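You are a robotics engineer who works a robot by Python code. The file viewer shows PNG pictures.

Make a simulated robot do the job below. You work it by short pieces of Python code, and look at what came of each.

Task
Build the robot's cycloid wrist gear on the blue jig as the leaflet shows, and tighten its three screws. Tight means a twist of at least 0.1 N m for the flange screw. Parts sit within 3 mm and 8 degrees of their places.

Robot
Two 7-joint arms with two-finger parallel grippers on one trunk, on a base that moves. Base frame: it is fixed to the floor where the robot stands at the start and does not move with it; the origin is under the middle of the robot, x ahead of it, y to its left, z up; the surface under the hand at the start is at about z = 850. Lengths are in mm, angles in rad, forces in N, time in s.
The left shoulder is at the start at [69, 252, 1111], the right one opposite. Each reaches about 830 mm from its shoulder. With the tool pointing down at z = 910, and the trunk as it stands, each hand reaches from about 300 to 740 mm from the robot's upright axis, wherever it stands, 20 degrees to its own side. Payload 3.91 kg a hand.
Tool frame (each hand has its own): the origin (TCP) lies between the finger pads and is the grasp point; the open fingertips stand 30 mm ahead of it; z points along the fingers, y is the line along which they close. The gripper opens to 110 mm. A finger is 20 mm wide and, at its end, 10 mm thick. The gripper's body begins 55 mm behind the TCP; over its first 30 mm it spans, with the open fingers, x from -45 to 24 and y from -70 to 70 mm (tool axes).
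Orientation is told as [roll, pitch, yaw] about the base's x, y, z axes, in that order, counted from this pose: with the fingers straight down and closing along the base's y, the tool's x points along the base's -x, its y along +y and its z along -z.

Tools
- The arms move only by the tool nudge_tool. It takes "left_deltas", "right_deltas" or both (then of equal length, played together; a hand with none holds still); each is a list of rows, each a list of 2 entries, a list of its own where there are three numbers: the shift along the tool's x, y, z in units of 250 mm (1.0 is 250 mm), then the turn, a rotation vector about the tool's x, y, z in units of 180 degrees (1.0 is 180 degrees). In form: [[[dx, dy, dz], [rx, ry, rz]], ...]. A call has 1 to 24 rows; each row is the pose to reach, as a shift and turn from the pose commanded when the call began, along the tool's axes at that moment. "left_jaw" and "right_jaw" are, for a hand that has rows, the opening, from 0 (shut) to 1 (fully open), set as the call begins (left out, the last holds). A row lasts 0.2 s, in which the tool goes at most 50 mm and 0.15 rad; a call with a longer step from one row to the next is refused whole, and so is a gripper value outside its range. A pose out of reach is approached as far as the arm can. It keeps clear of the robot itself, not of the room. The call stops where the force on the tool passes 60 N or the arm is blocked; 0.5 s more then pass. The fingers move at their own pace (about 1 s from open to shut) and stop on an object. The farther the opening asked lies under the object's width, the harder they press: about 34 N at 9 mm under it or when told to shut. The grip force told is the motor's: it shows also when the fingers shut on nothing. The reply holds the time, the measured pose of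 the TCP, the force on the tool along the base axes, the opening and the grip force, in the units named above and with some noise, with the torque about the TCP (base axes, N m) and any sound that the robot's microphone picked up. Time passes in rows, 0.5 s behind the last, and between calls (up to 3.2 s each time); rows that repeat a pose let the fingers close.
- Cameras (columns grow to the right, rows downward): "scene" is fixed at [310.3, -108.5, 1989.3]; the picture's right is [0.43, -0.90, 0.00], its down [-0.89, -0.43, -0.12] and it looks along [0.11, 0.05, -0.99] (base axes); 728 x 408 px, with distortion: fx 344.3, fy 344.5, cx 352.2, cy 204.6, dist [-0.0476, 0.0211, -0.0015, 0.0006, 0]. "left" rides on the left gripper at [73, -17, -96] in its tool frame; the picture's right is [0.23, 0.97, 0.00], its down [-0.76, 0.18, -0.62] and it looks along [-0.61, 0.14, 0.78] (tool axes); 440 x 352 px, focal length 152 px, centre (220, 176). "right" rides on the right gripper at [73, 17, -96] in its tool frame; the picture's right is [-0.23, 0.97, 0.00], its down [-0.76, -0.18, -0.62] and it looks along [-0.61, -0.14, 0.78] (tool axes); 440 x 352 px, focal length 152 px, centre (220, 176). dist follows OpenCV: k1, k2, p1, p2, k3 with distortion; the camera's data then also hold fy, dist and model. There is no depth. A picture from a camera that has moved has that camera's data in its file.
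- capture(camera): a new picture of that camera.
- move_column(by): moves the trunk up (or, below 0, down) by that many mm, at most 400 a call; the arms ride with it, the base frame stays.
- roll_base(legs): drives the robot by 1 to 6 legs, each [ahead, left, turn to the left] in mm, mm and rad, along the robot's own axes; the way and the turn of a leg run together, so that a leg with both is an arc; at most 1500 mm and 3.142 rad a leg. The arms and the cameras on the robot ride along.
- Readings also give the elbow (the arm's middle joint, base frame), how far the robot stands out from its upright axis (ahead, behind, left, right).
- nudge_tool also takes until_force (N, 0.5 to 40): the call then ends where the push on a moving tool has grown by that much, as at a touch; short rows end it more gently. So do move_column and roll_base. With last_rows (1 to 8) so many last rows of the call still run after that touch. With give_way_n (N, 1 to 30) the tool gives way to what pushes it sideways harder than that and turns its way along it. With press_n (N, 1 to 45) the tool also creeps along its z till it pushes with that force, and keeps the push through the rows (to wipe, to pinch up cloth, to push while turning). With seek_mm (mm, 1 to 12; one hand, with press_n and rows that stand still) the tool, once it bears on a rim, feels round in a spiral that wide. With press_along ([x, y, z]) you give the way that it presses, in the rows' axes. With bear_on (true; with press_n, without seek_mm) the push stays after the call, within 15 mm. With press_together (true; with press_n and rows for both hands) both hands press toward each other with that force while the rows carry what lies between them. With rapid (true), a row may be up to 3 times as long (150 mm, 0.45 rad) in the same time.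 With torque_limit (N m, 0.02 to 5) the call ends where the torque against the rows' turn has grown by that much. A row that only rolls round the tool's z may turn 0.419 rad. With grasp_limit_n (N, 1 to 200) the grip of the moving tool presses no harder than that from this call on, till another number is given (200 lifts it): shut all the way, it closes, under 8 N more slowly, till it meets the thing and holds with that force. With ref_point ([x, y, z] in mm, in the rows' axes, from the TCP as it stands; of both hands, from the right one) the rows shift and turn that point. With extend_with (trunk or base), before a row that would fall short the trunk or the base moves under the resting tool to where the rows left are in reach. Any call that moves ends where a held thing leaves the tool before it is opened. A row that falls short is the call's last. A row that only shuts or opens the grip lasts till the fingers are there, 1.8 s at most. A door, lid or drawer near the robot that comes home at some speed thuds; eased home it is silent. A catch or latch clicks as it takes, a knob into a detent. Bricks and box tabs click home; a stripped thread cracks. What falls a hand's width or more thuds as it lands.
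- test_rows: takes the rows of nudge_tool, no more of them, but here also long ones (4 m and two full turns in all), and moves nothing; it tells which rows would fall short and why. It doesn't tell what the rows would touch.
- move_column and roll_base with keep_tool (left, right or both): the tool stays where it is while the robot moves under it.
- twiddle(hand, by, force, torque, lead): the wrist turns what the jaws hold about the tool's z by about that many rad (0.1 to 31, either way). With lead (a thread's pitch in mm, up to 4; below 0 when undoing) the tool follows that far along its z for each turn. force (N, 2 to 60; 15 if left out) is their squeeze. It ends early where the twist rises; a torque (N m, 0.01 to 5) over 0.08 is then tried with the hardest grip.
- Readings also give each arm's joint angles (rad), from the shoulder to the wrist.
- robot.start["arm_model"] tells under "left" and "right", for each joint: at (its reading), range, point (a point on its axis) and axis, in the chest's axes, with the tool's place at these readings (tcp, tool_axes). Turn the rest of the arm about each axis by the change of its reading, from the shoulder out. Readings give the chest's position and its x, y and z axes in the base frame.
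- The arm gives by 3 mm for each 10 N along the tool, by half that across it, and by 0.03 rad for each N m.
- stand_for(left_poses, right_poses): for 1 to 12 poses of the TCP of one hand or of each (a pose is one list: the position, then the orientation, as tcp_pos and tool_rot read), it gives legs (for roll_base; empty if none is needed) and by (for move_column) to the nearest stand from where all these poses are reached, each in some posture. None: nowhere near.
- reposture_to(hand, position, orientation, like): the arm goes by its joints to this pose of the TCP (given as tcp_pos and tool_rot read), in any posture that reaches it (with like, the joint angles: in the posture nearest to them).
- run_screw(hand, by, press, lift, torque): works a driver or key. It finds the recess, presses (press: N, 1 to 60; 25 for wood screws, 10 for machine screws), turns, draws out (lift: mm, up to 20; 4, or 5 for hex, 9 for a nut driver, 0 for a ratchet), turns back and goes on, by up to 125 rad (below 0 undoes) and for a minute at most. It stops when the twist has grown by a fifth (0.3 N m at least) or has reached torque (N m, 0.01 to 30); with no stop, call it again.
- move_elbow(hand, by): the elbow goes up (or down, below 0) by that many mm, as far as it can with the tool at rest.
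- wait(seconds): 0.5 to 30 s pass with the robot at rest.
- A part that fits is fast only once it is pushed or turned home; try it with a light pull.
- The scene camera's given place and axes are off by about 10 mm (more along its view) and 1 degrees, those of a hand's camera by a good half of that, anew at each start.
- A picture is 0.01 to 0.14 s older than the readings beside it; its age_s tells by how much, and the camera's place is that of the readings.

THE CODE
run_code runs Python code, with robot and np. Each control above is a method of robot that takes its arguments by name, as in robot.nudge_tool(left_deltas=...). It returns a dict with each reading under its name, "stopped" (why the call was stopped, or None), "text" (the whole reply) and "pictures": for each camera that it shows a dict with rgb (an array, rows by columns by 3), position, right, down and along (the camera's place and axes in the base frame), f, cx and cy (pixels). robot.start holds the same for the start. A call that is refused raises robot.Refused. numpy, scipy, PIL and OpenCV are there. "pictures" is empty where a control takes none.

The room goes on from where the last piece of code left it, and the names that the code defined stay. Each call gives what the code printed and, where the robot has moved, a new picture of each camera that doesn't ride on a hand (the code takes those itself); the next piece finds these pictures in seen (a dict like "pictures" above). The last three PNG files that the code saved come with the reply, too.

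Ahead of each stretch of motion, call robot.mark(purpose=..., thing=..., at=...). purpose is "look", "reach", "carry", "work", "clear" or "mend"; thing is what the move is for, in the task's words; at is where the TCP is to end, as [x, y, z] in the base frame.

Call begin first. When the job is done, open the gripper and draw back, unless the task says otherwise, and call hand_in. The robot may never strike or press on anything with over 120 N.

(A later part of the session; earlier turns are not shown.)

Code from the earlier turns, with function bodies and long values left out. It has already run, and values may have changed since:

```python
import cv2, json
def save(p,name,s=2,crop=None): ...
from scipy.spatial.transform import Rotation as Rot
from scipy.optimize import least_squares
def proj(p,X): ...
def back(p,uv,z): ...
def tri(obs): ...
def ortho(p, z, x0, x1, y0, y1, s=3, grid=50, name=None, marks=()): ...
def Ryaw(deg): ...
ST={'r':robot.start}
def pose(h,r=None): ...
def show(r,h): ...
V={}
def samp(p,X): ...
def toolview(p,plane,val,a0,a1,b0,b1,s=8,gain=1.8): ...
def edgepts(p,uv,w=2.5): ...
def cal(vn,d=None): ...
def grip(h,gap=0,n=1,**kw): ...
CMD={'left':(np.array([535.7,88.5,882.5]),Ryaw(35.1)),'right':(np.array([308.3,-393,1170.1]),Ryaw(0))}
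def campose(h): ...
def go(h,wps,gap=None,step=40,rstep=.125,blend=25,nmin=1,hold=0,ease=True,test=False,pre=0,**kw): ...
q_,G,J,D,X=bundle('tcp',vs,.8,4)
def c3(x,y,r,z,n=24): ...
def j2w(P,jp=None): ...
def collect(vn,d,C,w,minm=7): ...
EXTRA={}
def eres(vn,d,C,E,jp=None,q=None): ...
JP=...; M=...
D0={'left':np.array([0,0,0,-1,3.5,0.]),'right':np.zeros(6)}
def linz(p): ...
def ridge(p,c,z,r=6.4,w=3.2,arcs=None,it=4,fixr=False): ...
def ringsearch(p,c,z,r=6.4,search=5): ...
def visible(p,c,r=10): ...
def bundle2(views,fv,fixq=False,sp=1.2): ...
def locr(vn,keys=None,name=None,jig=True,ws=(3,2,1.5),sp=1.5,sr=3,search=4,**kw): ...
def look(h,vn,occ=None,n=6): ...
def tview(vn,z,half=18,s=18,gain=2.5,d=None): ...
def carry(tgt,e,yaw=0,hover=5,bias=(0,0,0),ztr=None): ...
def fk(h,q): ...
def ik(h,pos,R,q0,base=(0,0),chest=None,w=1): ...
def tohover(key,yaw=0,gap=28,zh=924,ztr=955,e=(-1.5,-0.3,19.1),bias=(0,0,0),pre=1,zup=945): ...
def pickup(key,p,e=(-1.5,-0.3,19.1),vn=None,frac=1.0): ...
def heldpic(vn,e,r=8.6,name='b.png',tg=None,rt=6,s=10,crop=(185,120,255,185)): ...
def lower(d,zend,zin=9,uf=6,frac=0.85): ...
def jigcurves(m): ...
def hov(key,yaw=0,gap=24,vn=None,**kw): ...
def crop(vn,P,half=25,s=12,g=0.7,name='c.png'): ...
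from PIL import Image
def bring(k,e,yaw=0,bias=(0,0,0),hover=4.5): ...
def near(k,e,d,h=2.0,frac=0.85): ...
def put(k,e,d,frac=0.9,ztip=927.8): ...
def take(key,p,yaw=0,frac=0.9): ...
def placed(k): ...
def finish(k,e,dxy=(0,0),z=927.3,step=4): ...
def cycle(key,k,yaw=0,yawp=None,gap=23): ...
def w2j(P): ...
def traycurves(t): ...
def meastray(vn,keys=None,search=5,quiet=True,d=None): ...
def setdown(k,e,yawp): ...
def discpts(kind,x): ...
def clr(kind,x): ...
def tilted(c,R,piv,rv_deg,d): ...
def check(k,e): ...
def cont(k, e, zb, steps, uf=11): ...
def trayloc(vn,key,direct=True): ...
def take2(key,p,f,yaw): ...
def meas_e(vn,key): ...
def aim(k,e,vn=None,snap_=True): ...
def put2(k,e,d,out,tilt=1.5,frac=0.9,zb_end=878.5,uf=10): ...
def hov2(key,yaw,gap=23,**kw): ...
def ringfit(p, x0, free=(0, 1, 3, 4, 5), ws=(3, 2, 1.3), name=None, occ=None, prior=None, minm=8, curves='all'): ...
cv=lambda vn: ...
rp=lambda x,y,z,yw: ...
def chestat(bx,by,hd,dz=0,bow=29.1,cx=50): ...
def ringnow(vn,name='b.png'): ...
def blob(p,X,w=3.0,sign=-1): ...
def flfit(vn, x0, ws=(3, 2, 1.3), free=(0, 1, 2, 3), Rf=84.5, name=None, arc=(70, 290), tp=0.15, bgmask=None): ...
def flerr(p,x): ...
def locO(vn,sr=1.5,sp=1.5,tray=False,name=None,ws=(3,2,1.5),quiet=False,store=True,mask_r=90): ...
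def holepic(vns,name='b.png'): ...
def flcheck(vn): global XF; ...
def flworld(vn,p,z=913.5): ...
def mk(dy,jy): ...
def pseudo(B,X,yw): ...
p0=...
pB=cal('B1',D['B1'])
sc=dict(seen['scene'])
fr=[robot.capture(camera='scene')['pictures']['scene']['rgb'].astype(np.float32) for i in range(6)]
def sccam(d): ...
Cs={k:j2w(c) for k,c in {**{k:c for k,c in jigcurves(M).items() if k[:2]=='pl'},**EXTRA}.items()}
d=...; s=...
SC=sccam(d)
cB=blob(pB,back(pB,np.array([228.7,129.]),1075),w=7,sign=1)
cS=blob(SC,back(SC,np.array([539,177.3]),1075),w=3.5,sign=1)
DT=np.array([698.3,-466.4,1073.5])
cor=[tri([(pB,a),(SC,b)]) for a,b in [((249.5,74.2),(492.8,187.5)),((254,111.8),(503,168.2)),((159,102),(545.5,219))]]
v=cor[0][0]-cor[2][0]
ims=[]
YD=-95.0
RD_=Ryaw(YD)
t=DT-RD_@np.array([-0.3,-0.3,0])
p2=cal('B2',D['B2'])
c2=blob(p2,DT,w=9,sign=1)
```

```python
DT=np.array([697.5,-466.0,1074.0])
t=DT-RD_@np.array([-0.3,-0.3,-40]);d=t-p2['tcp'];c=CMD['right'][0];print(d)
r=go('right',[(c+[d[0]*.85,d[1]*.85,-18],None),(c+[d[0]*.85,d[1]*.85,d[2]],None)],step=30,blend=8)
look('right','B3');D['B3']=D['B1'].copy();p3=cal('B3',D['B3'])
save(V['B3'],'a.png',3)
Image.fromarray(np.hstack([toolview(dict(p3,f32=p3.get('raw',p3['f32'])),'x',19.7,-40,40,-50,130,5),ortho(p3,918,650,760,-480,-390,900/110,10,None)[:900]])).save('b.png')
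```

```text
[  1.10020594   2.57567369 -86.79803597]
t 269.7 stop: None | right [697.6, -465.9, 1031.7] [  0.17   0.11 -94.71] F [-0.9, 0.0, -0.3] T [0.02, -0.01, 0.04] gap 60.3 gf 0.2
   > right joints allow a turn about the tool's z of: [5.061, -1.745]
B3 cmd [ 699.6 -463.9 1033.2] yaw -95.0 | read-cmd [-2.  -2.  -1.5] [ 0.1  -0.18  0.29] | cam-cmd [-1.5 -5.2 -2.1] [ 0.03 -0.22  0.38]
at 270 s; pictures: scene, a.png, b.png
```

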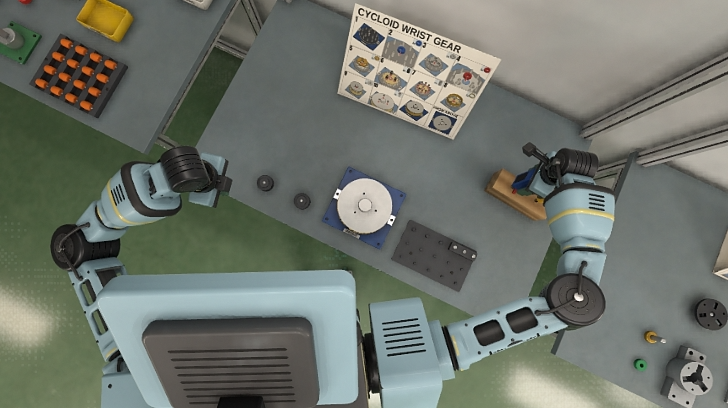

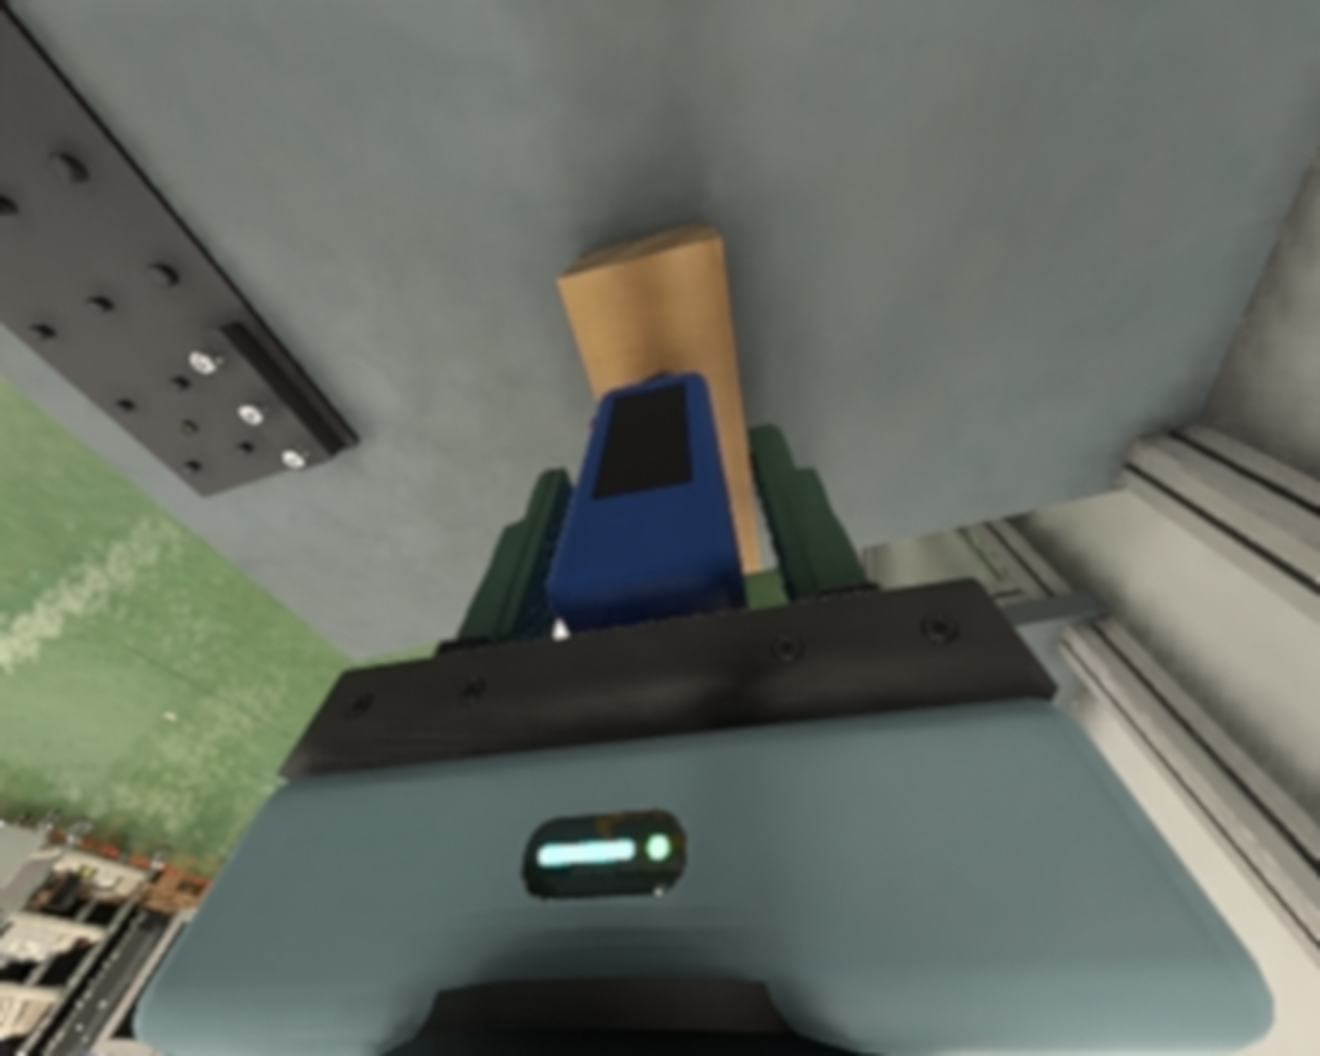

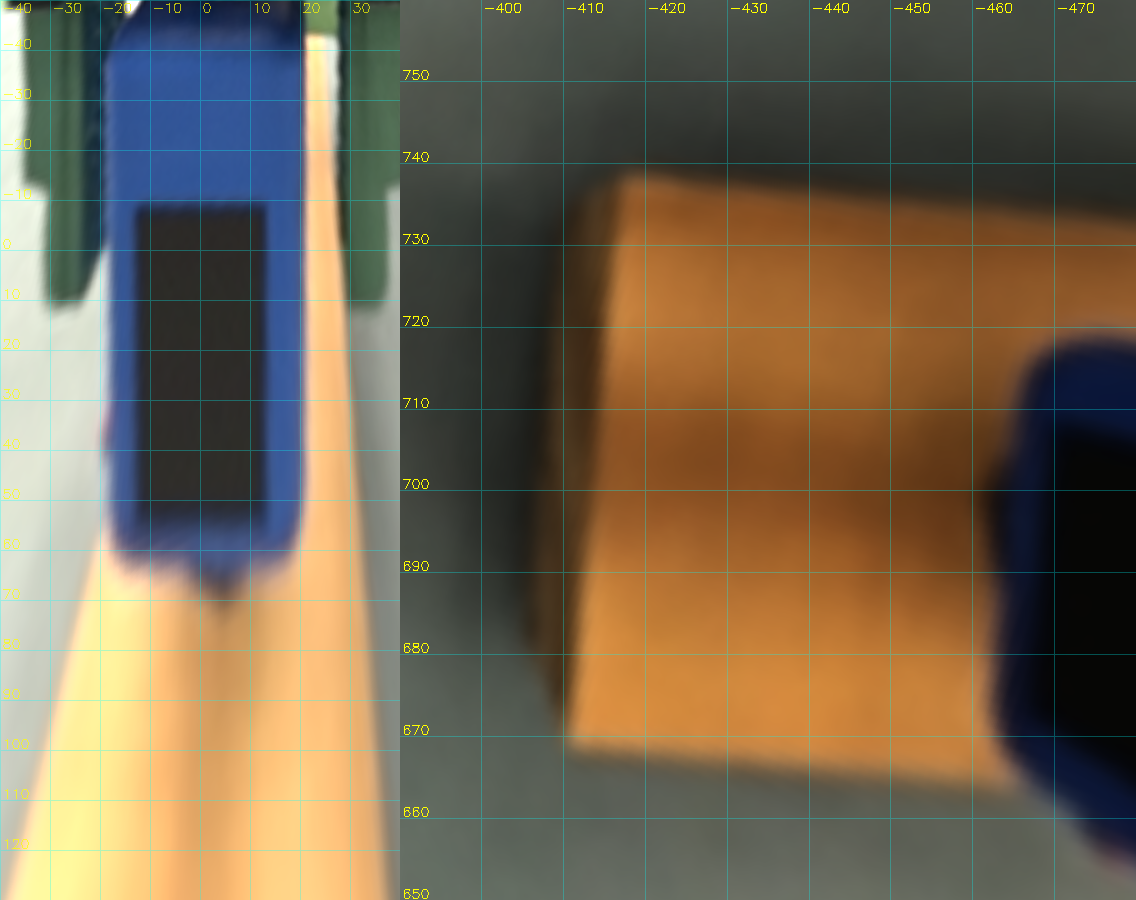

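```python
import inspect
robot.mark(purpose='reach',thing='electric driver',at=[698,-465,1032])
r=grip('right',0,grasp_limit_n=200)
r=robot.wait(seconds=0.5);ST['r']=r;show(r,'right')
look('right','B4')
save(V['B4'],'a.png',2.5)
print(pose('right'),campose('right'))
```

```text
t 270.7 stop: None | right [696.6, -465.4, 1032.8] [  0.17   0.11 -94.71] F [-0.3, 0.3, 0.0] T [-0.03, -0.01, 0.04] gap 41.6 gf 34.0
   > right joints allow a turn about the tool's z of: [5.061, -1.745]
t 271.2 stop: None | right [696.7, -465.4, 1032.9] [  0.29   0.11 -94.71] F [1.0, 0.4, -0.5] T [0.0, 0.01, -0.02] gap 41.6 gf 33.4
B4 cmd [ 699.6 -463.9 1033.2] yaw -95.0 | read-cmd [-2.9 -1.5 -0.3] [ 0.09 -0.3   0.29] | cam-cmd [-1.3 -4.9 -0. ] [-0.01 -0.37  0.42]
(array([ 696.7, -465.4, 1032.9]), array([[ 0.08211096,  0.9966099 ,  0.00514732],
       [ 0.99662119, -0.08212006,  0.00158267],
       [ 0.002     ,  0.00499997, -0.9999855 ]])) (array([ 698.25469861, -468.82721337, 1033.16603713]), array([[ 0.07977146,  0.99679202,  0.00649458],
       [ 0.99681312, -0.07977206, -0.00016647],
       [ 0.00035215,  0.00648716, -0.9999789 ]]))
at 271 s; pictures: scene, a.png
```

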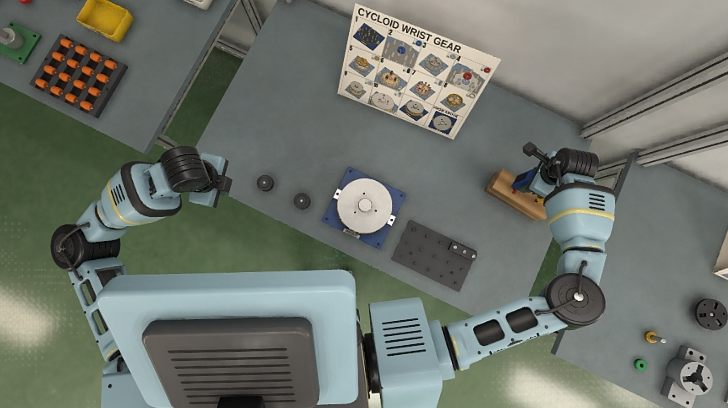

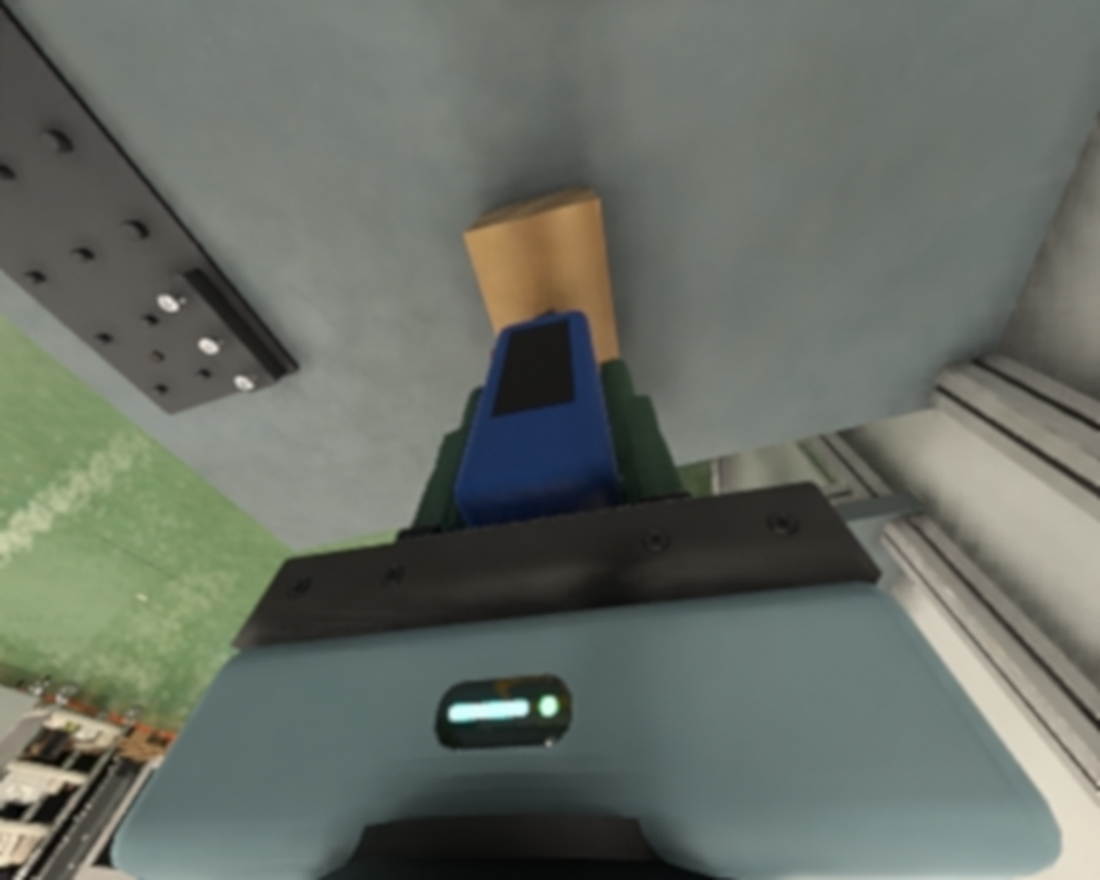

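```python
GRIPD=dict(cmd=(CMD['right'][0].copy(),CMD['right'][1].copy()),read=pose('right'),cam=campose('right'))
print(GRIPD)
robot.mark(purpose='carry',thing='electric driver',at=[698,-465,1123])
c,R=CMD['right']
r=go('right',[(c+[0,0,90],None)],step=22)
look('right','B5')
save(V['B5'],'a.png',4,(140,60,300,220))
save(seen['scene'],'b.png',5,(460,110,620,250))
```

```text
{'cmd': (array([ 699.56018018, -463.93796568, 1033.20196403]), array([[ 0.08715574,  0.9961947 ,  0.        ],
       [ 0.9961947 , -0.08715574, -0.        ],
       [-0.        ,  0.        , -1.        ]])), 'read': (array([ 696.7, -465.4, 1032.9]), array([[ 0.08211096,  0.9966099 ,  0.00514732],
       [ 0.99662119, -0.08212006,  0.00158267],
       [ 0.002     ,  0.00499997, -0.9999855 ]])), 'cam': (array([ 698.25469861, -468.82721337, 1033.16603713]), array([[ 0.07977146,  0.99679202,  0.00649458],
       [ 0.99681312, -0.07977206, -0.00016647],
       [ 0.00035215,  0.00648716, -0.9999789 ]]))}
t 272.9 stop: None | right [697.4, -466.8, 1124.1] [  0.17   0.11 -94.71] F [0.3, 0.5, -3.9] T [0.04, -0.01, 0.0] gap 41.6 gf 33.6
   > right joints allow a turn about the tool's z of: [4.189, -1.745]
B5 cmd [ 699.6 -463.9 1123.2] yaw -95.0 | read-cmd [-2.2 -2.9  0.9] [ 0.1  -0.18  0.29] | cam-cmd [-0.8 -5.7  0.6] [ 0.01 -0.23  0.34]
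at 273 s; pictures: scene, a.png, b.png
```

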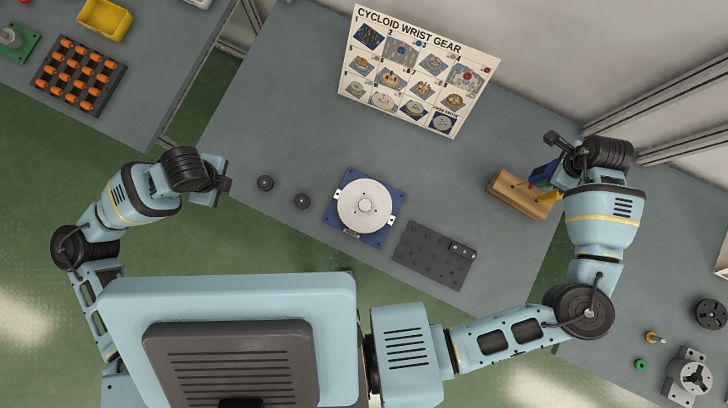

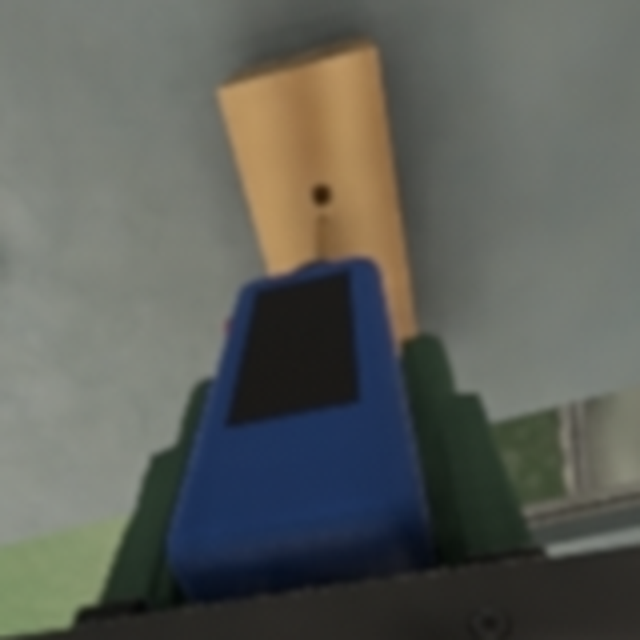

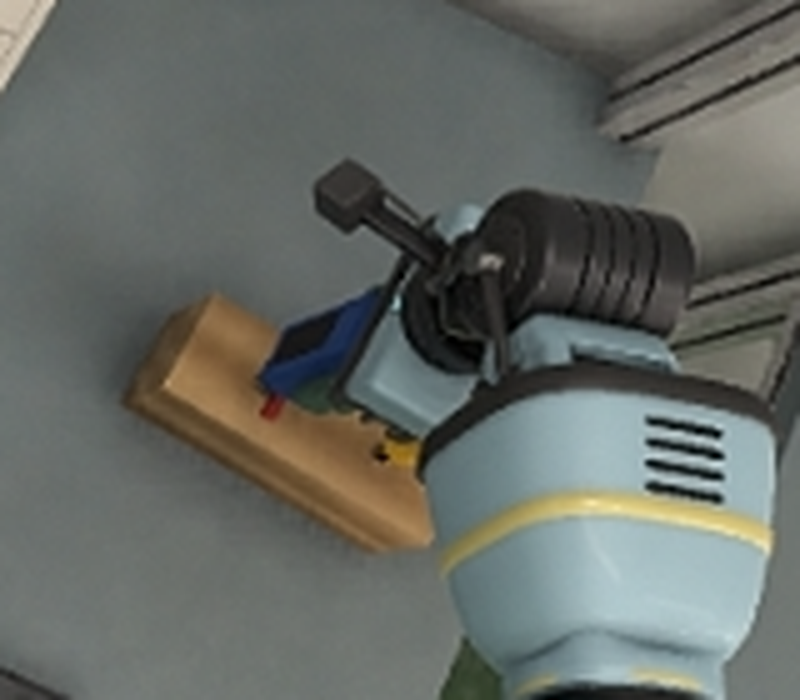

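```python
look('right','B5',n=16)
p=cal('B5',D0['right'])
print(p['tcp'],p['R'].round(4),D['B3'],D0['right'])
im=V['B5']['f32'][95:135,200:240]
im2=np.clip((im-im.mean((0,1)))*3+128,0,255).astype(np.uint8)
Image.fromarray(im2).resize((800,800),Image.BICUBIC).save('a.png')
for z in (100,120,140,150,160,170,180,190,206):
    print(z,proj(p,p['tcp']+p['R']@[0,0,z]).round(2))
uv=blob(p,back(p,np.array([220.0,108.2]),918),w=4.5);print(uv,back(p,uv,918))
p3=cal('B5',D['B3']);print(back(p3,uv,918),p3['tcp'])
Image.fromarray(toolview(p,'x',0,-40,40,60,220,s=6,gain=1.3)).save('b.png')
```

```text
B5 cmd [ 699.6 -463.9 1123.2] yaw -95.0 | read-cmd [-2.2 -2.9  0.9] [ 0.1  -0.18  0.29] | cam-cmd [-0.8 -5.7  0.6] [ 0.01 -0.23  0.34]
[ 698.05760047 -468.23196679 1123.94892614] [[ 0.0817  0.9967  0.0036]
 [ 0.9967 -0.0817  0.001 ]
 [ 0.0012  0.0035 -1.    ]] [-0.3  1.2 -0.3  0.   0.   0. ] [0. 0. 0. 0. 0. 0.]
100 [220.64 130.78]
120 [220.75 125.44]
140 [220.84 120.79]
150 [220.88 118.69]
160 [220.92 116.71]
170 [220.96 114.84]
180 [220.99 113.09]
190 [221.03 111.43]
206 [221.07 108.95]
[220.37823424 108.83819044] [ 697.59164033 -467.41051917  918.        ]
[ 697.31802582 -466.13490439  918.        ] [ 697.75760047 -467.03196679 1123.64892614]
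at 273 s; pictures: a.png, b.png
```

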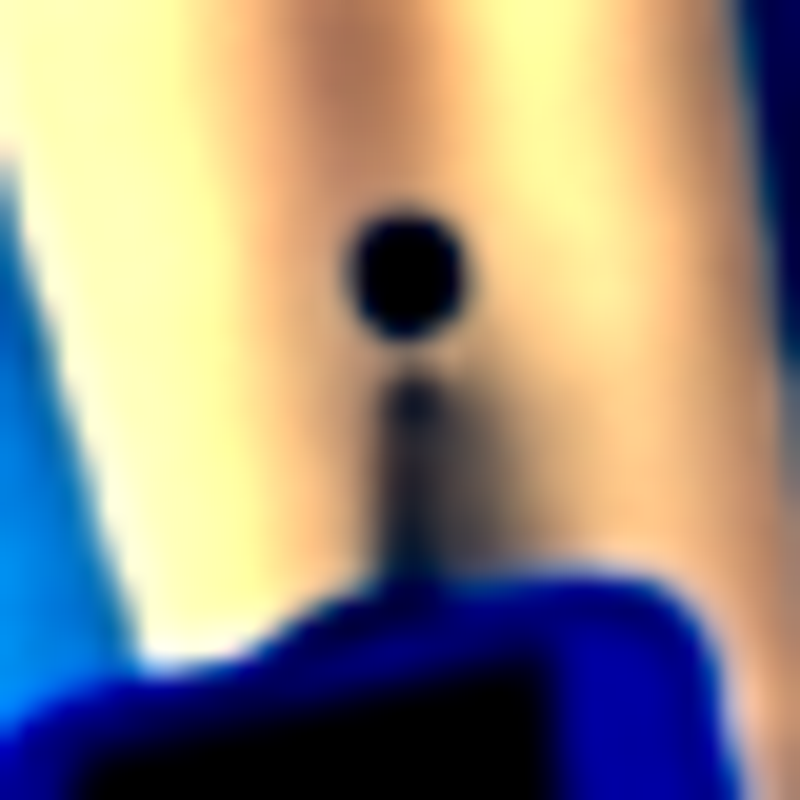

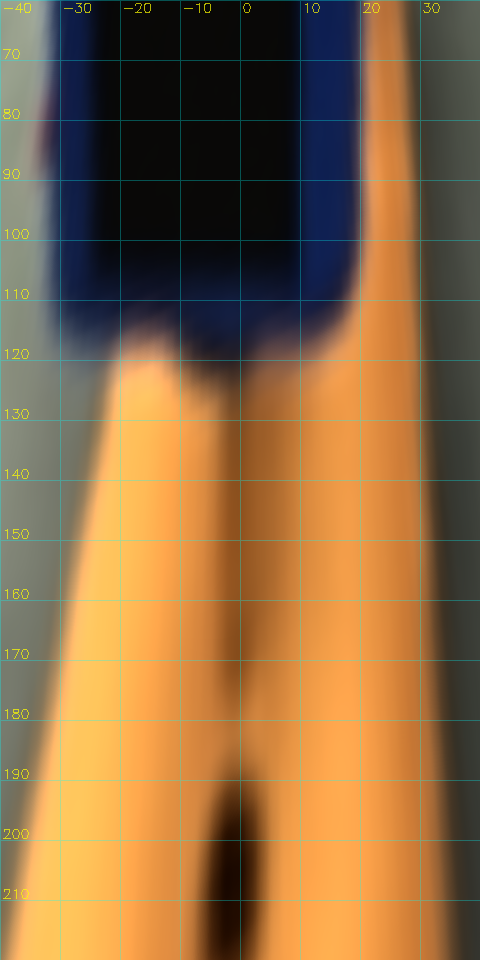

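```python
HOLE_B=back(p3,uv,918);print('hole',HOLE_B)
SCR0=[np.array([455.7,-391.7,881]),np.array([455.7,-423.7,881]),np.array([455.7,-455.7,881])]
D['B5']=D['B3'].copy();D['B4']=D['B3'].copy()
names=[n for n in V if V[n]['hand']=='right' and n in D]
tiles=[];cand=[]
for n in names:
    p=cal(n,D[n]);X=SCR0[1];d=X-p['position'];
    if d@p['along']<=0: continue
    uv=proj(p,X)
    if 15<uv[0]<425 and 15<uv[1]<300: cand.append((np.linalg.norm(d),n,uv.round(0),p['position'].round(0)))
cand.sort(key=lambda a:a[0])
for c in cand[:60]:print(round(c[0]),c[1:],)
```

```text
hole [ 697.31802582 -466.13490439  918.        ]
175 ('Gr4', array([265., 183.]), array([ 339., -391., 1007.]))
188 ('R16', array([159., 187.]), array([ 357., -328., 1009.]))
192 ('Hr4', array([262., 175.]), array([ 334., -392., 1027.]))
193 ('Gr3', array([221., 201.]), array([ 330., -356., 1012.]))
203 ('R15', array([163., 177.]), array([ 357., -326., 1029.]))
204 ('Hr3', array([220., 191.]), array([ 330., -355., 1027.]))
208 ('Gr2', array([172., 206.]), array([ 322., -327., 1008.]))
212 ('Gr9', array([284., 206.]), array([ 289., -393., 1008.]))
221 ('Hr2', array([177., 195.]), array([ 321., -329., 1029.]))
222 ('R11', array([117., 193.]), array([ 357., -271., 1009.]))
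224 ('Hr9', array([279., 192.]), array([ 292., -394., 1031.]))
227 ('Gr8', array([236., 221.]), array([ 282., -355., 1010.]))
233 ('R10', array([125., 186.]), array([ 355., -271., 1025.]))
235 ('Gr1', array([139., 212.]), array([ 321., -279., 1008.]))
237 ('Hr8', array([236., 210.]), array([ 283., -357., 1028.]))
244 ('Hr1', array([144., 200.]), array([ 323., -281., 1028.]))
245 ('R4', array([ 82., 193.]), array([ 368., -233., 1008.]))
245 ('R3', array([ 82., 192.]), array([ 369., -233., 1008.]))
251 ('Gr7', array([262., 230.]), array([ 323., -255., 1010.]))
255 ('R2', array([ 90., 180.]), array([ 373., -232., 1028.]))
263 ('Hr7', array([262., 220.]), array([ 318., -253., 1026.]))
265 ('Gr0', array([108., 216.]), array([ 323., -233., 1008.]))
271 ('Gr6', array([190., 240.]), array([ 288., -253., 1009.]))
278 ('Hr0', array([113., 207.]), array([ 321., -229., 1027.]))
279 ('Hr6', array([193., 231.]), array([ 286., -255., 1024.]))
293 ('R1', array([137., 168.]), array([ 342., -249., 1087.]))
293 ('Gr5', array([130., 232.]), array([ 275., -232., 1010.]))
302 ('Hr5', array([133., 223.]), array([ 275., -230., 1027.]))
366 ('N4', array([ 18., 165.]), array([ 324., -134., 1061.]))
370 ('P4', array([ 24., 163.]), array([ 323., -134., 1068.]))
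371 ('B3', array([ 85., 138.]), array([ 724., -388., 1134.]))
372 ('B4', array([ 85., 138.]), array([ 724., -387., 1136.]))
373 ('R18', array([ 16., 198.]), array([ 365.,  -96., 1032.]))
378 ('I6', array([ 83., 228.]), array([ 421.,  -79., 1032.]))
383 ('R5', array([ 33., 167.]), array([ 387., -100., 1075.]))
384 ('R6', array([ 34., 168.]), array([ 387.,  -99., 1074.]))
390 ('P6', array([ 91., 214.]), array([ 426.,  -78., 1059.]))
390 ('N6', array([ 92., 215.]), array([ 422.,  -79., 1058.]))
390 ('R17', array([ 37., 181.]), array([ 367.,  -93., 1069.]))
392 ('I5', array([178., 250.]), array([ 414.,  -64., 1031.]))
402 ('I7', array([ 43., 220.]), array([ 439.,  -52., 1033.]))
403 ('P5', array([180., 241.]), array([ 418.,  -67., 1066.]))
413 ('N7', array([ 57., 207.]), array([ 440.,  -52., 1059.]))
417 ('P7', array([ 56., 207.]), array([ 439.,  -48., 1060.]))
417 ('I3', array([ 81., 238.]), array([ 308.,  -64., 1033.]))
431 ('P3', array([ 92., 223.]), array([ 307.,  -63., 1064.]))
434 ('R13', array([ 17., 213.]), array([ 333.,  -37., 1037.]))
437 ('B2', array([113., 120.]), array([ 724., -390., 1224.]))
440 ('B5', array([113., 120.]), array([ 724., -388., 1227.]))
444 ('R12', array([ 33., 200.]), array([ 334.,  -39., 1065.]))
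456 ('F3', array([157., 251.]), array([ 405.,   -7., 1061.]))
456 ('F8', array([155., 253.]), array([ 407.,   -4., 1054.]))
457 ('F7', array([156., 252.]), array([ 408.,   -4., 1056.]))
457 ('R0', array([222., 155.]), array([ 227., -371., 1274.]))
458 ('F6', array([156., 252.]), array([ 407.,   -4., 1058.]))
459 ('F4', array([156., 251.]), array([ 407.,   -5., 1061.]))
459 ('F5', array([155., 251.]), array([ 408.,   -3., 1058.]))
463 ('I2', array([101., 253.]), array([ 315.,  -10., 1034.]))
472 ('F9', array([160., 239.]), array([ 407.,   -4., 1091.]))
474 ('N1', array([ 17., 207.]), array([ 328.,   -2., 1056.]))
at 273 s; pictures: none, as the robot has not moved
```

```python
use=['Gr4','R16','Hr4','Gr3','R15','Hr3','Gr2','Hr2','R11','Hr9','R10','B3','B4','B2','B5']
tiles=[]
for n in use:
    p=cal(n,D[n]);im=ortho(p,881,435,475,-475,-372,s=5,grid=False) if False else None
    xs=np.arange(435,476,.25);ys=np.arange(-475,-372,.25);A,B=np.meshgrid(xs,ys)
    im=np.clip(samp(p,np.stack([A,B,A*0+881],-1))*1.3,0,255).astype(np.uint8).copy()
    for S in SCR0: cv2.drawMarker(im,(int((S[0]-435)*4),int((S[1]+475)*4)),(255,0,0),0,8,1)
    cv2.putText(im,n,(2,14),0,.5,(255,255,0),1);tiles.append(im)
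tiles.append(tiles[0]*0)
Image.fromarray(np.vstack([np.hstack(tiles[:8]),np.hstack(tiles[8:])])).save('a.png')
```

```text
at 273 s; pictures: a.png
```

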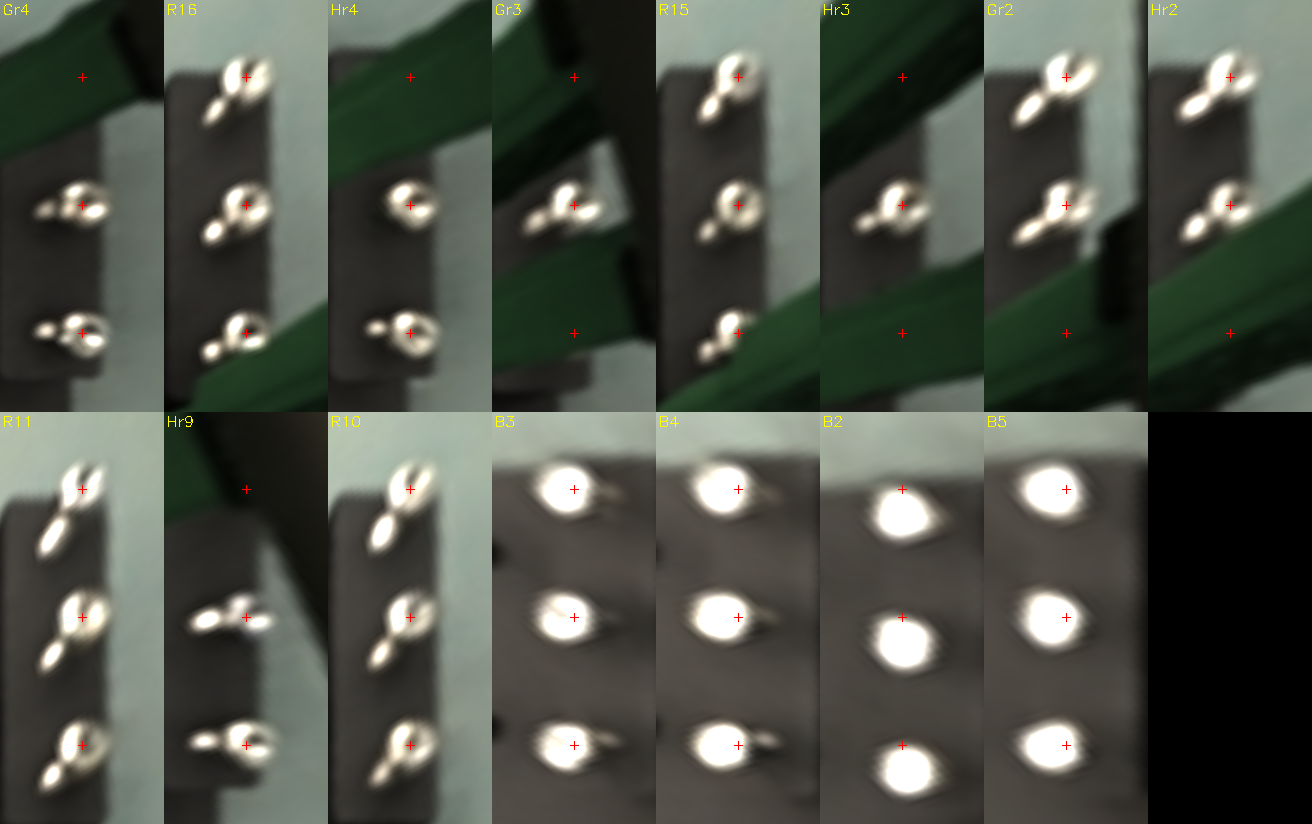

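```python
TIP=np.array([0,-1.0,175.])
SCR=[np.array([456.0,-391.7,881]),np.array([456.0,-423.6,881]),np.array([456.0,-455.6,881])]
wp=[(np.array([610,-440,1124.]),None),(np.array([457.5,-390.5,1100.]),None),(np.array([457.5,-390.5,1078.]),None)]
print(go('right',wp,test=True))
robot.mark(purpose='reach',thing='first flange screw',at=[457,-391,1078])
r=go('right',wp,step=35)
look('right','S0',n=12)
save(V['S0'],'a.png',2.5)
save(V['S0'],'b.png',10,(180,70,260,150))
```

```text
every row is in reach
t 275.4 stop: None | right [456.0, -394.0, 1078.4] [ -0.06  -0.23 -94.65] F [0.6, 0.1, -3.2] T [-0.01, -0.02, 0.01] gap 41.6 gf 33.7
   > right joints allow a turn about the tool's z of: [3.491, -2.269]
S0 cmd [ 457.5 -390.5 1078. ] yaw -95.0 | read-cmd [-1.5 -3.5  0.4] [-0.22  0.08  0.35] | cam-cmd [-1.  -5.  -0.3] [-0.17 -0.15  0.35]
at 275 s; pictures: scene, a.png, b.png
```

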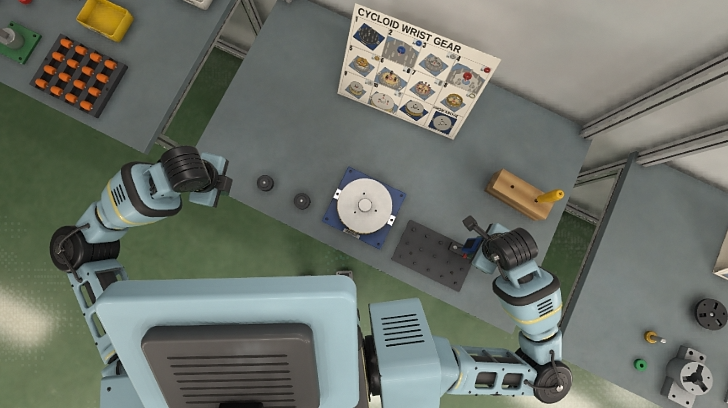

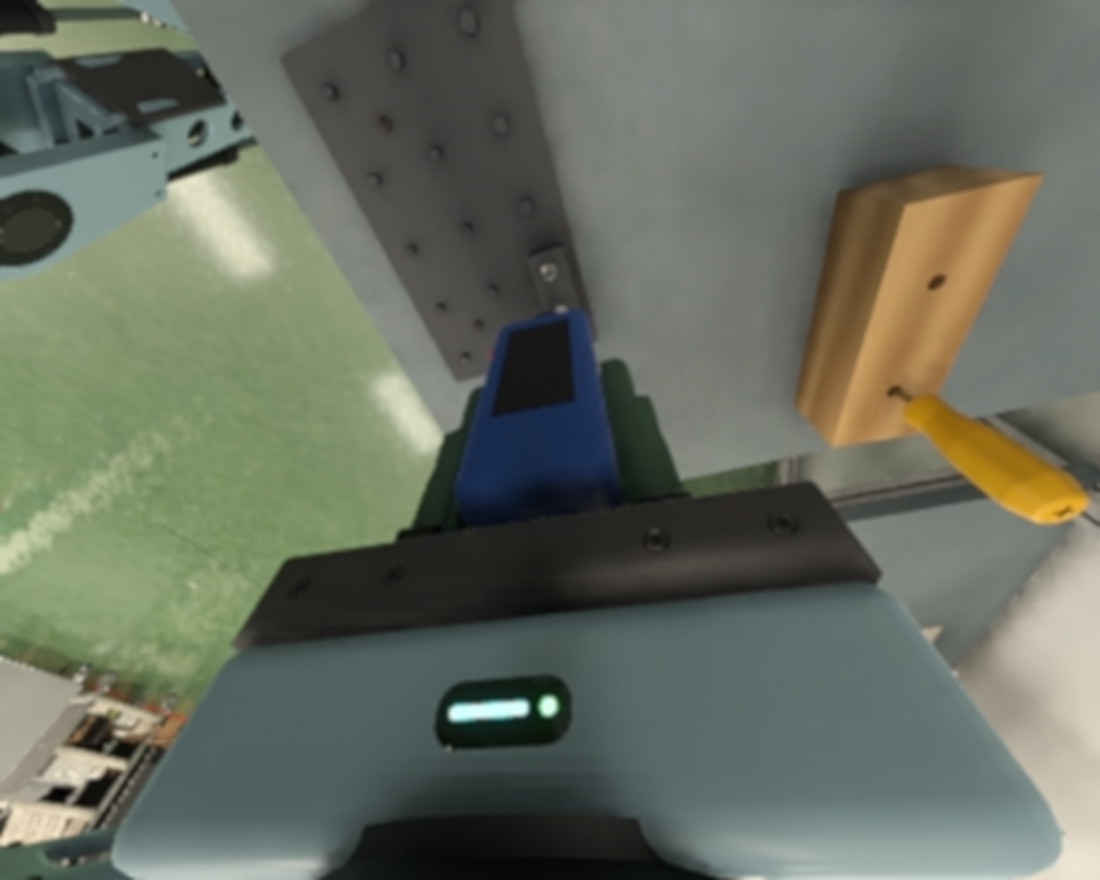

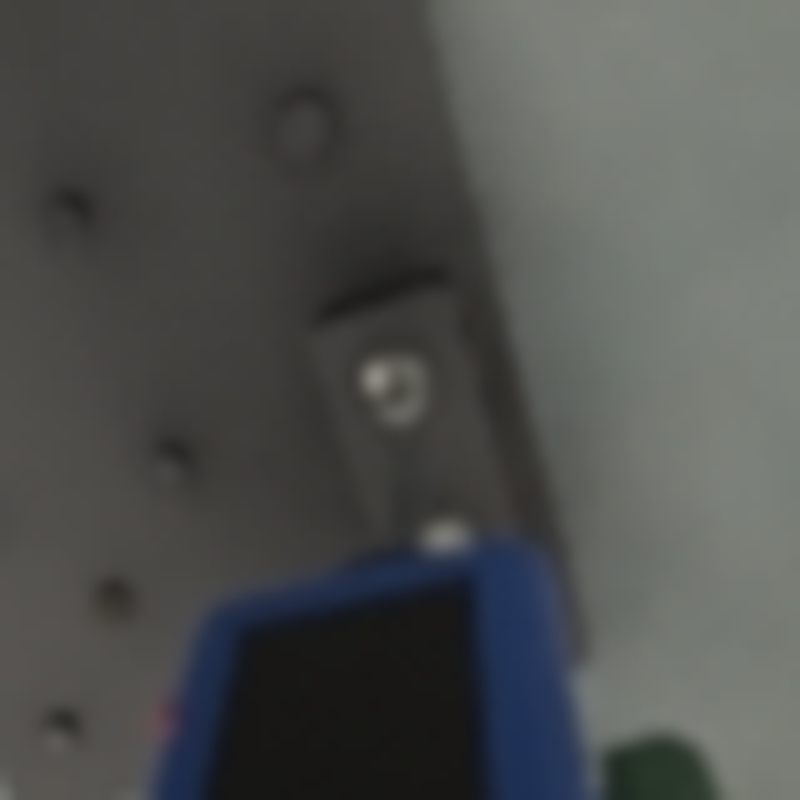

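```python
print([k for k in EXTRA])
DOCC=np.array([[x,y,z] for x in(-23,23) for y in(-24,24) for z in(-45,75)]+[[x,y,z] for x in(-12,12) for y in(-12,12) for z in(100,)]+[[0,0,120]],float)
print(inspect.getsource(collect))
def loct(vn,keys=('t0','t1','t2','t3'),sp=2.5,sr=1.0,ws=(4,2.5,1.5),d0=np.array([-.3,1.2,-.3,0,0,0])):
    v=V[vn];v['occ']=DOCC;d=d0.copy();C={k:EXTRA[k] for k in keys if k in EXTRA}
    for w in ws:
        E=collect(vn,d,C,w,minm=4)
        def f(d):
            r_=eres(vn,d,C,E)/.5;r_=np.sign(r_)*np.sqrt(np.log1p(r_**2))*.6
            return np.r_[(d-d0)/[sp,sp,sp,sr,sr,2*sr],r_]
        d=least_squares(f,d).x
    p=cal(vn,d);print(vn,d.round(2),{k:len(e[0]) for k,e in E.items()},'med %.2f'%np.median(abs(eres(vn,d,C,E))),p['tcp'].round(2),np.degrees(p['R'][:2,2]).round(2))
    return d,p
d,p=loct('S0');D['S0']=d
def headview(p,X,w=12,s=25,gain=1.6):
    xs=np.arange(-w,w,1/s)+.5/s;A,B=np.meshgrid(xs,xs)
    im=np.clip(samp(p,np.stack([X[0]+A,X[1]-B,A*0+X[2]],-1))*gain,0,255).astype(np.uint8).copy()
    c=int(w*s);cv2.circle(im,(c,c),int(5*s),(255,0,0),1);cv2.drawMarker(im,(c,c),(255,0,0),0,12,1)
    return im
p0=cal('S0',np.array([-.3,1.2,-.3,0,0,0]))
Image.fromarray(np.hstack([headview(p,SCR[0]),headview(p0,SCR[0])])).save('a.png')
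for pp in (p,p0):
    X=back(pp,np.array([219.1,108.3]),881);print(X,(X-pp['tcp'])@pp['R'], 'tip',pp['tcp']+pp['R']@TIP)
```

```text
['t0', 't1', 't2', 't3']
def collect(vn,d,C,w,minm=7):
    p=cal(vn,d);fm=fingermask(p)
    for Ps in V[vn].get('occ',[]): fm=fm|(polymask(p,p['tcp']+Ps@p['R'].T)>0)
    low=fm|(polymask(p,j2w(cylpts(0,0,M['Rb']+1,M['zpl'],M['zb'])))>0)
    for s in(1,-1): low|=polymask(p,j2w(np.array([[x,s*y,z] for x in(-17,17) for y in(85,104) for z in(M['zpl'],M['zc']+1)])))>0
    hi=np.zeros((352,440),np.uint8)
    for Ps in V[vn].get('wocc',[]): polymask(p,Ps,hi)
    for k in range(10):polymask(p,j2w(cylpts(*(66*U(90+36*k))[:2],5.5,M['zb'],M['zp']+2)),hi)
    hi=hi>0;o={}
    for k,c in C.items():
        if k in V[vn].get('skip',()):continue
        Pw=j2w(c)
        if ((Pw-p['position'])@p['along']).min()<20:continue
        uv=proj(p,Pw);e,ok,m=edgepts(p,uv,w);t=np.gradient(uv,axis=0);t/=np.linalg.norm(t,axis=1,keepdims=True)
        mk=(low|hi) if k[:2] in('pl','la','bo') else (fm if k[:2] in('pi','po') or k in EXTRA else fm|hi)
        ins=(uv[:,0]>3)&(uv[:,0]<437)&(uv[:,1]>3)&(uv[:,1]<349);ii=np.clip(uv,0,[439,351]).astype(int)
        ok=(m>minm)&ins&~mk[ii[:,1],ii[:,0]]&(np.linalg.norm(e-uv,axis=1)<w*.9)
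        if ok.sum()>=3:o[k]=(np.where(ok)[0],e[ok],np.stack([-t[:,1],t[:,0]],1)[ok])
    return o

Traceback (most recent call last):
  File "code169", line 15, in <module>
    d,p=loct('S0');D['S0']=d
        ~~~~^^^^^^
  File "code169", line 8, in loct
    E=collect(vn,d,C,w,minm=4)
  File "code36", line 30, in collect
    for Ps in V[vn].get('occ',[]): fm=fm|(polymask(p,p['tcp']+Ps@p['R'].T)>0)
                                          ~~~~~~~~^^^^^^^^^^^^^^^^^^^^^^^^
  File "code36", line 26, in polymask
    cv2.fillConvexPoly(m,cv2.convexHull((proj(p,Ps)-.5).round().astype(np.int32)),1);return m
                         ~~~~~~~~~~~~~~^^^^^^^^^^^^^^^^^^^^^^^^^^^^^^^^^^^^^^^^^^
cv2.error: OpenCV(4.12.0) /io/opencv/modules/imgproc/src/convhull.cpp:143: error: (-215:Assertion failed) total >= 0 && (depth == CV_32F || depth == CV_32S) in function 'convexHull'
at 275 s; pictures: none, as the robot has not moved
```

```python
DOCC=[DOCC] if not isinstance(DOCC,list) else DOCC
d,p=loct('S0');D['S0']=d
def headview(p,X,w=12,s=25,gain=1.6):
    xs=np.arange(-w,w,1/s)+.5/s;A,B=np.meshgrid(xs,xs)
    im=np.clip(samp(p,np.stack([X[0]+A,X[1]-B,A*0+X[2]],-1))*gain,0,255).astype(np.uint8).copy()
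    c=int(w*s);cv2.circle(im,(c,c),int(5*s),(255,0,0),1);cv2.drawMarker(im,(c,c),(255,0,0),0,12,1)
    return im
p0=cal('S0',np.array([-.3,1.2,-.3,0,0,0]))
Image.fromarray(np.hstack([headview(p,SCR[0]),headview(p0,SCR[0])])).save('a.png')
for pp in (p,p0):
    X=back(pp,np.array([219.6,108.8]),881);print(X,(X-pp['tcp'])@pp['R'], 'tip',pp['tcp']+pp['R']@TIP)
```

```text
S0 [ 0.96  0.95 -0.92 -0.06 -0.05 -0.45] {'t0': 44, 't1': 23, 't3': 12} med 0.08 [ 457.21 -393.78 1077.15] [ 0.04 -0.2 ]
[ 455.68324903 -390.84280319  881.        ] [  3.46839207  -1.95394713 196.13921921] tip [ 456.33644586 -394.30435272  902.15176958]
[ 454.34929471 -390.73900417  881.        ] [  3.30753302  -2.00079636 196.76160927] tip [ 455.06453868 -394.04288459  902.77341972]
at 275 s; pictures: a.png
```

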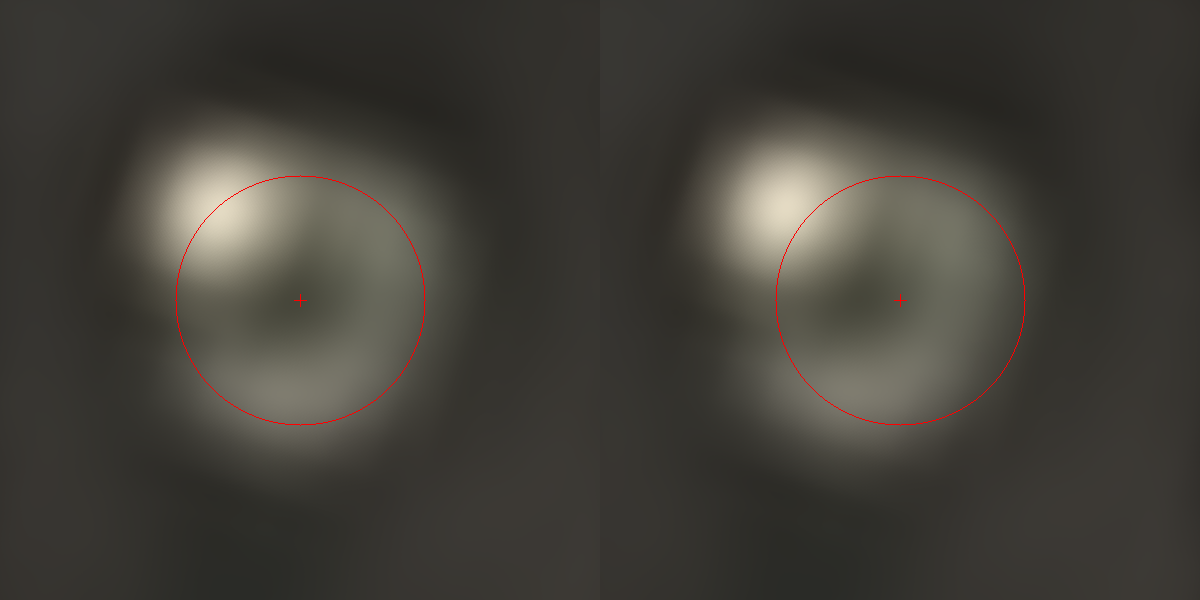

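```python
SCR[0]=np.array([455.7,-391.4,881])
tip=p['tcp']+p['R']@TIP;dl=SCR[0]+[0,0,7.5]-tip;print(dl)
c,R=CMD['right']
robot.mark(purpose='reach',thing='first flange screw',at=(p['tcp']+dl).round().tolist())
r=go('right',[(c+dl,None)],step=6,until_force=3)
look('right','S1',n=12)
d,p=loct('S1');D['S1']=d
tip=p['tcp']+p['R']@TIP;print('tip',tip,SCR[0]-tip)
Image.fromarray(headview(p,SCR[0])).save('a.png')
save(V['S1'],'b.png',14,(195,90,245,140))
```

```text
[ -0.63644586   2.90435272 -13.65176958]
t 276.7 stop: None | right [453.4, -390.8, 1062.8] [ -0.06  -0.23 -94.65] F [-0.6, 0.4, -3.0] T [-0.01, -0.01, 0.01] gap 41.6 gf 33.2
   > right joints allow a turn about the tool's z of: [3.491, -2.269]
S1 cmd [ 456.9 -387.6 1064.3] yaw -95.0 | read-cmd [-3.5 -3.2 -1.5] [-0.22  0.08  0.35] | cam-cmd [-2.  -5.3 -1.5] [-0.26 -0.    0.39]
S1 [ 1.17  1.73  0.98 -0.01 -0.02 -0.53] {'t0': 44, 't1': 23, 't3': 13} med 0.07 [ 455.32 -390.14 1063.79] [-0.03 -0.24]
tip [ 454.21644875 -390.79585937  888.7888869 ] [ 1.48355125 -0.60414063 -7.7888869 ]
at 277 s; pictures: scene, a.png, b.png
```

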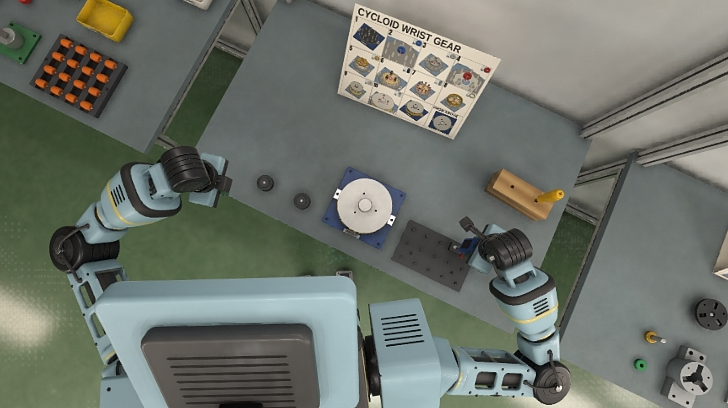

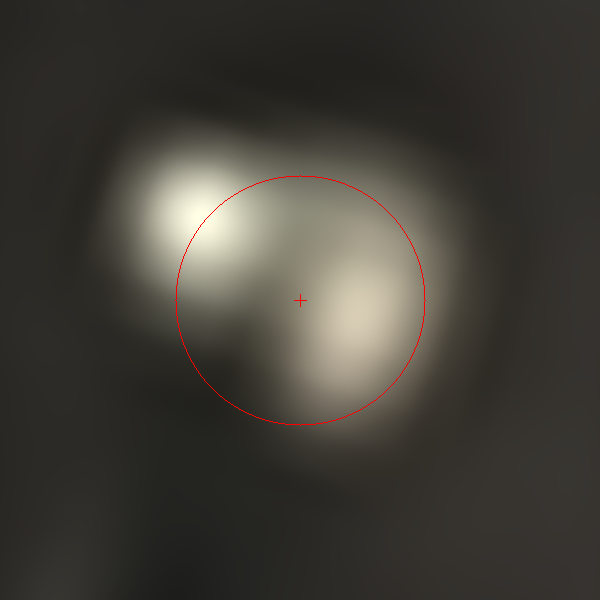

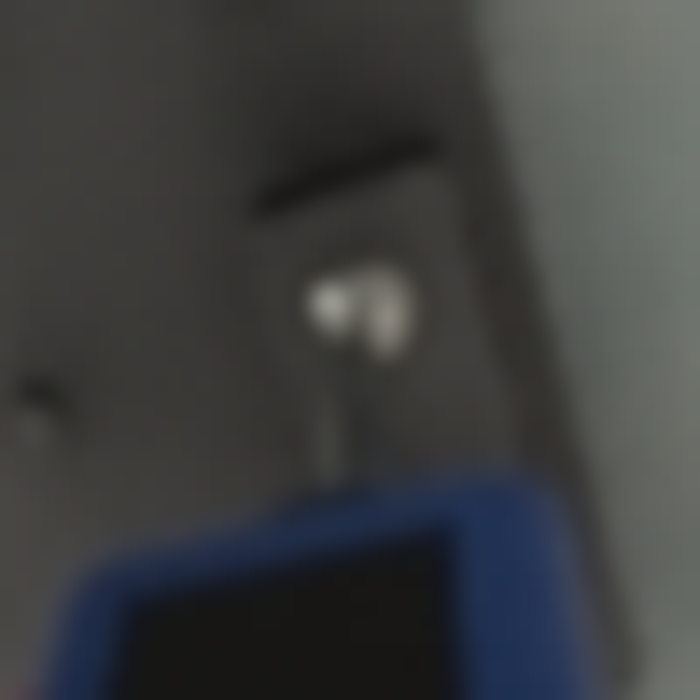

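```python
c,R=CMD['right']
r=go('right',[(c+[1.6,-.4,-0.5],None)],step=6)
look('right','S2',n=12)
d,p=loct('S2');D['S2']=d
tip=p['tcp']+p['R']@TIP;print('tip',tip,SCR[0]-tip)
Image.fromarray(headview(p,SCR[0])).save('a.png')
save(V['S2'],'b.png',14,(195,90,245,140))
```

```text
t 277.2 stop: None | right [455.8, -391.0, 1063.6] [ -0.06  -0.23 -94.65] F [0.8, -0.2, -2.7] T [0.0, 0.0, 0.02] gap 41.6 gf 33.5
   > right joints allow a turn about the tool's z of: [3.491, -2.269]
S2 cmd [ 458.5 -388.  1063.8] yaw -95.0 | read-cmd [-2.7 -3.  -0.2] [-0.22  0.08  0.35] | cam-cmd [-2.  -6.2 -1.4] [-0.23  0.05  0.39]
S2 [ 1.37  1.97  0.1   0.01 -0.05 -0.16] {'t0': 44, 't1': 23, 't3': 13} med 0.09 [ 457.52 -390.62 1063.1 ] [-0.06 -0.22]
tip [ 456.34340545 -391.22072268  888.10206455] [-0.64340545 -0.17927732 -7.10206455]
at 277 s; pictures: scene, a.png, b.png
```

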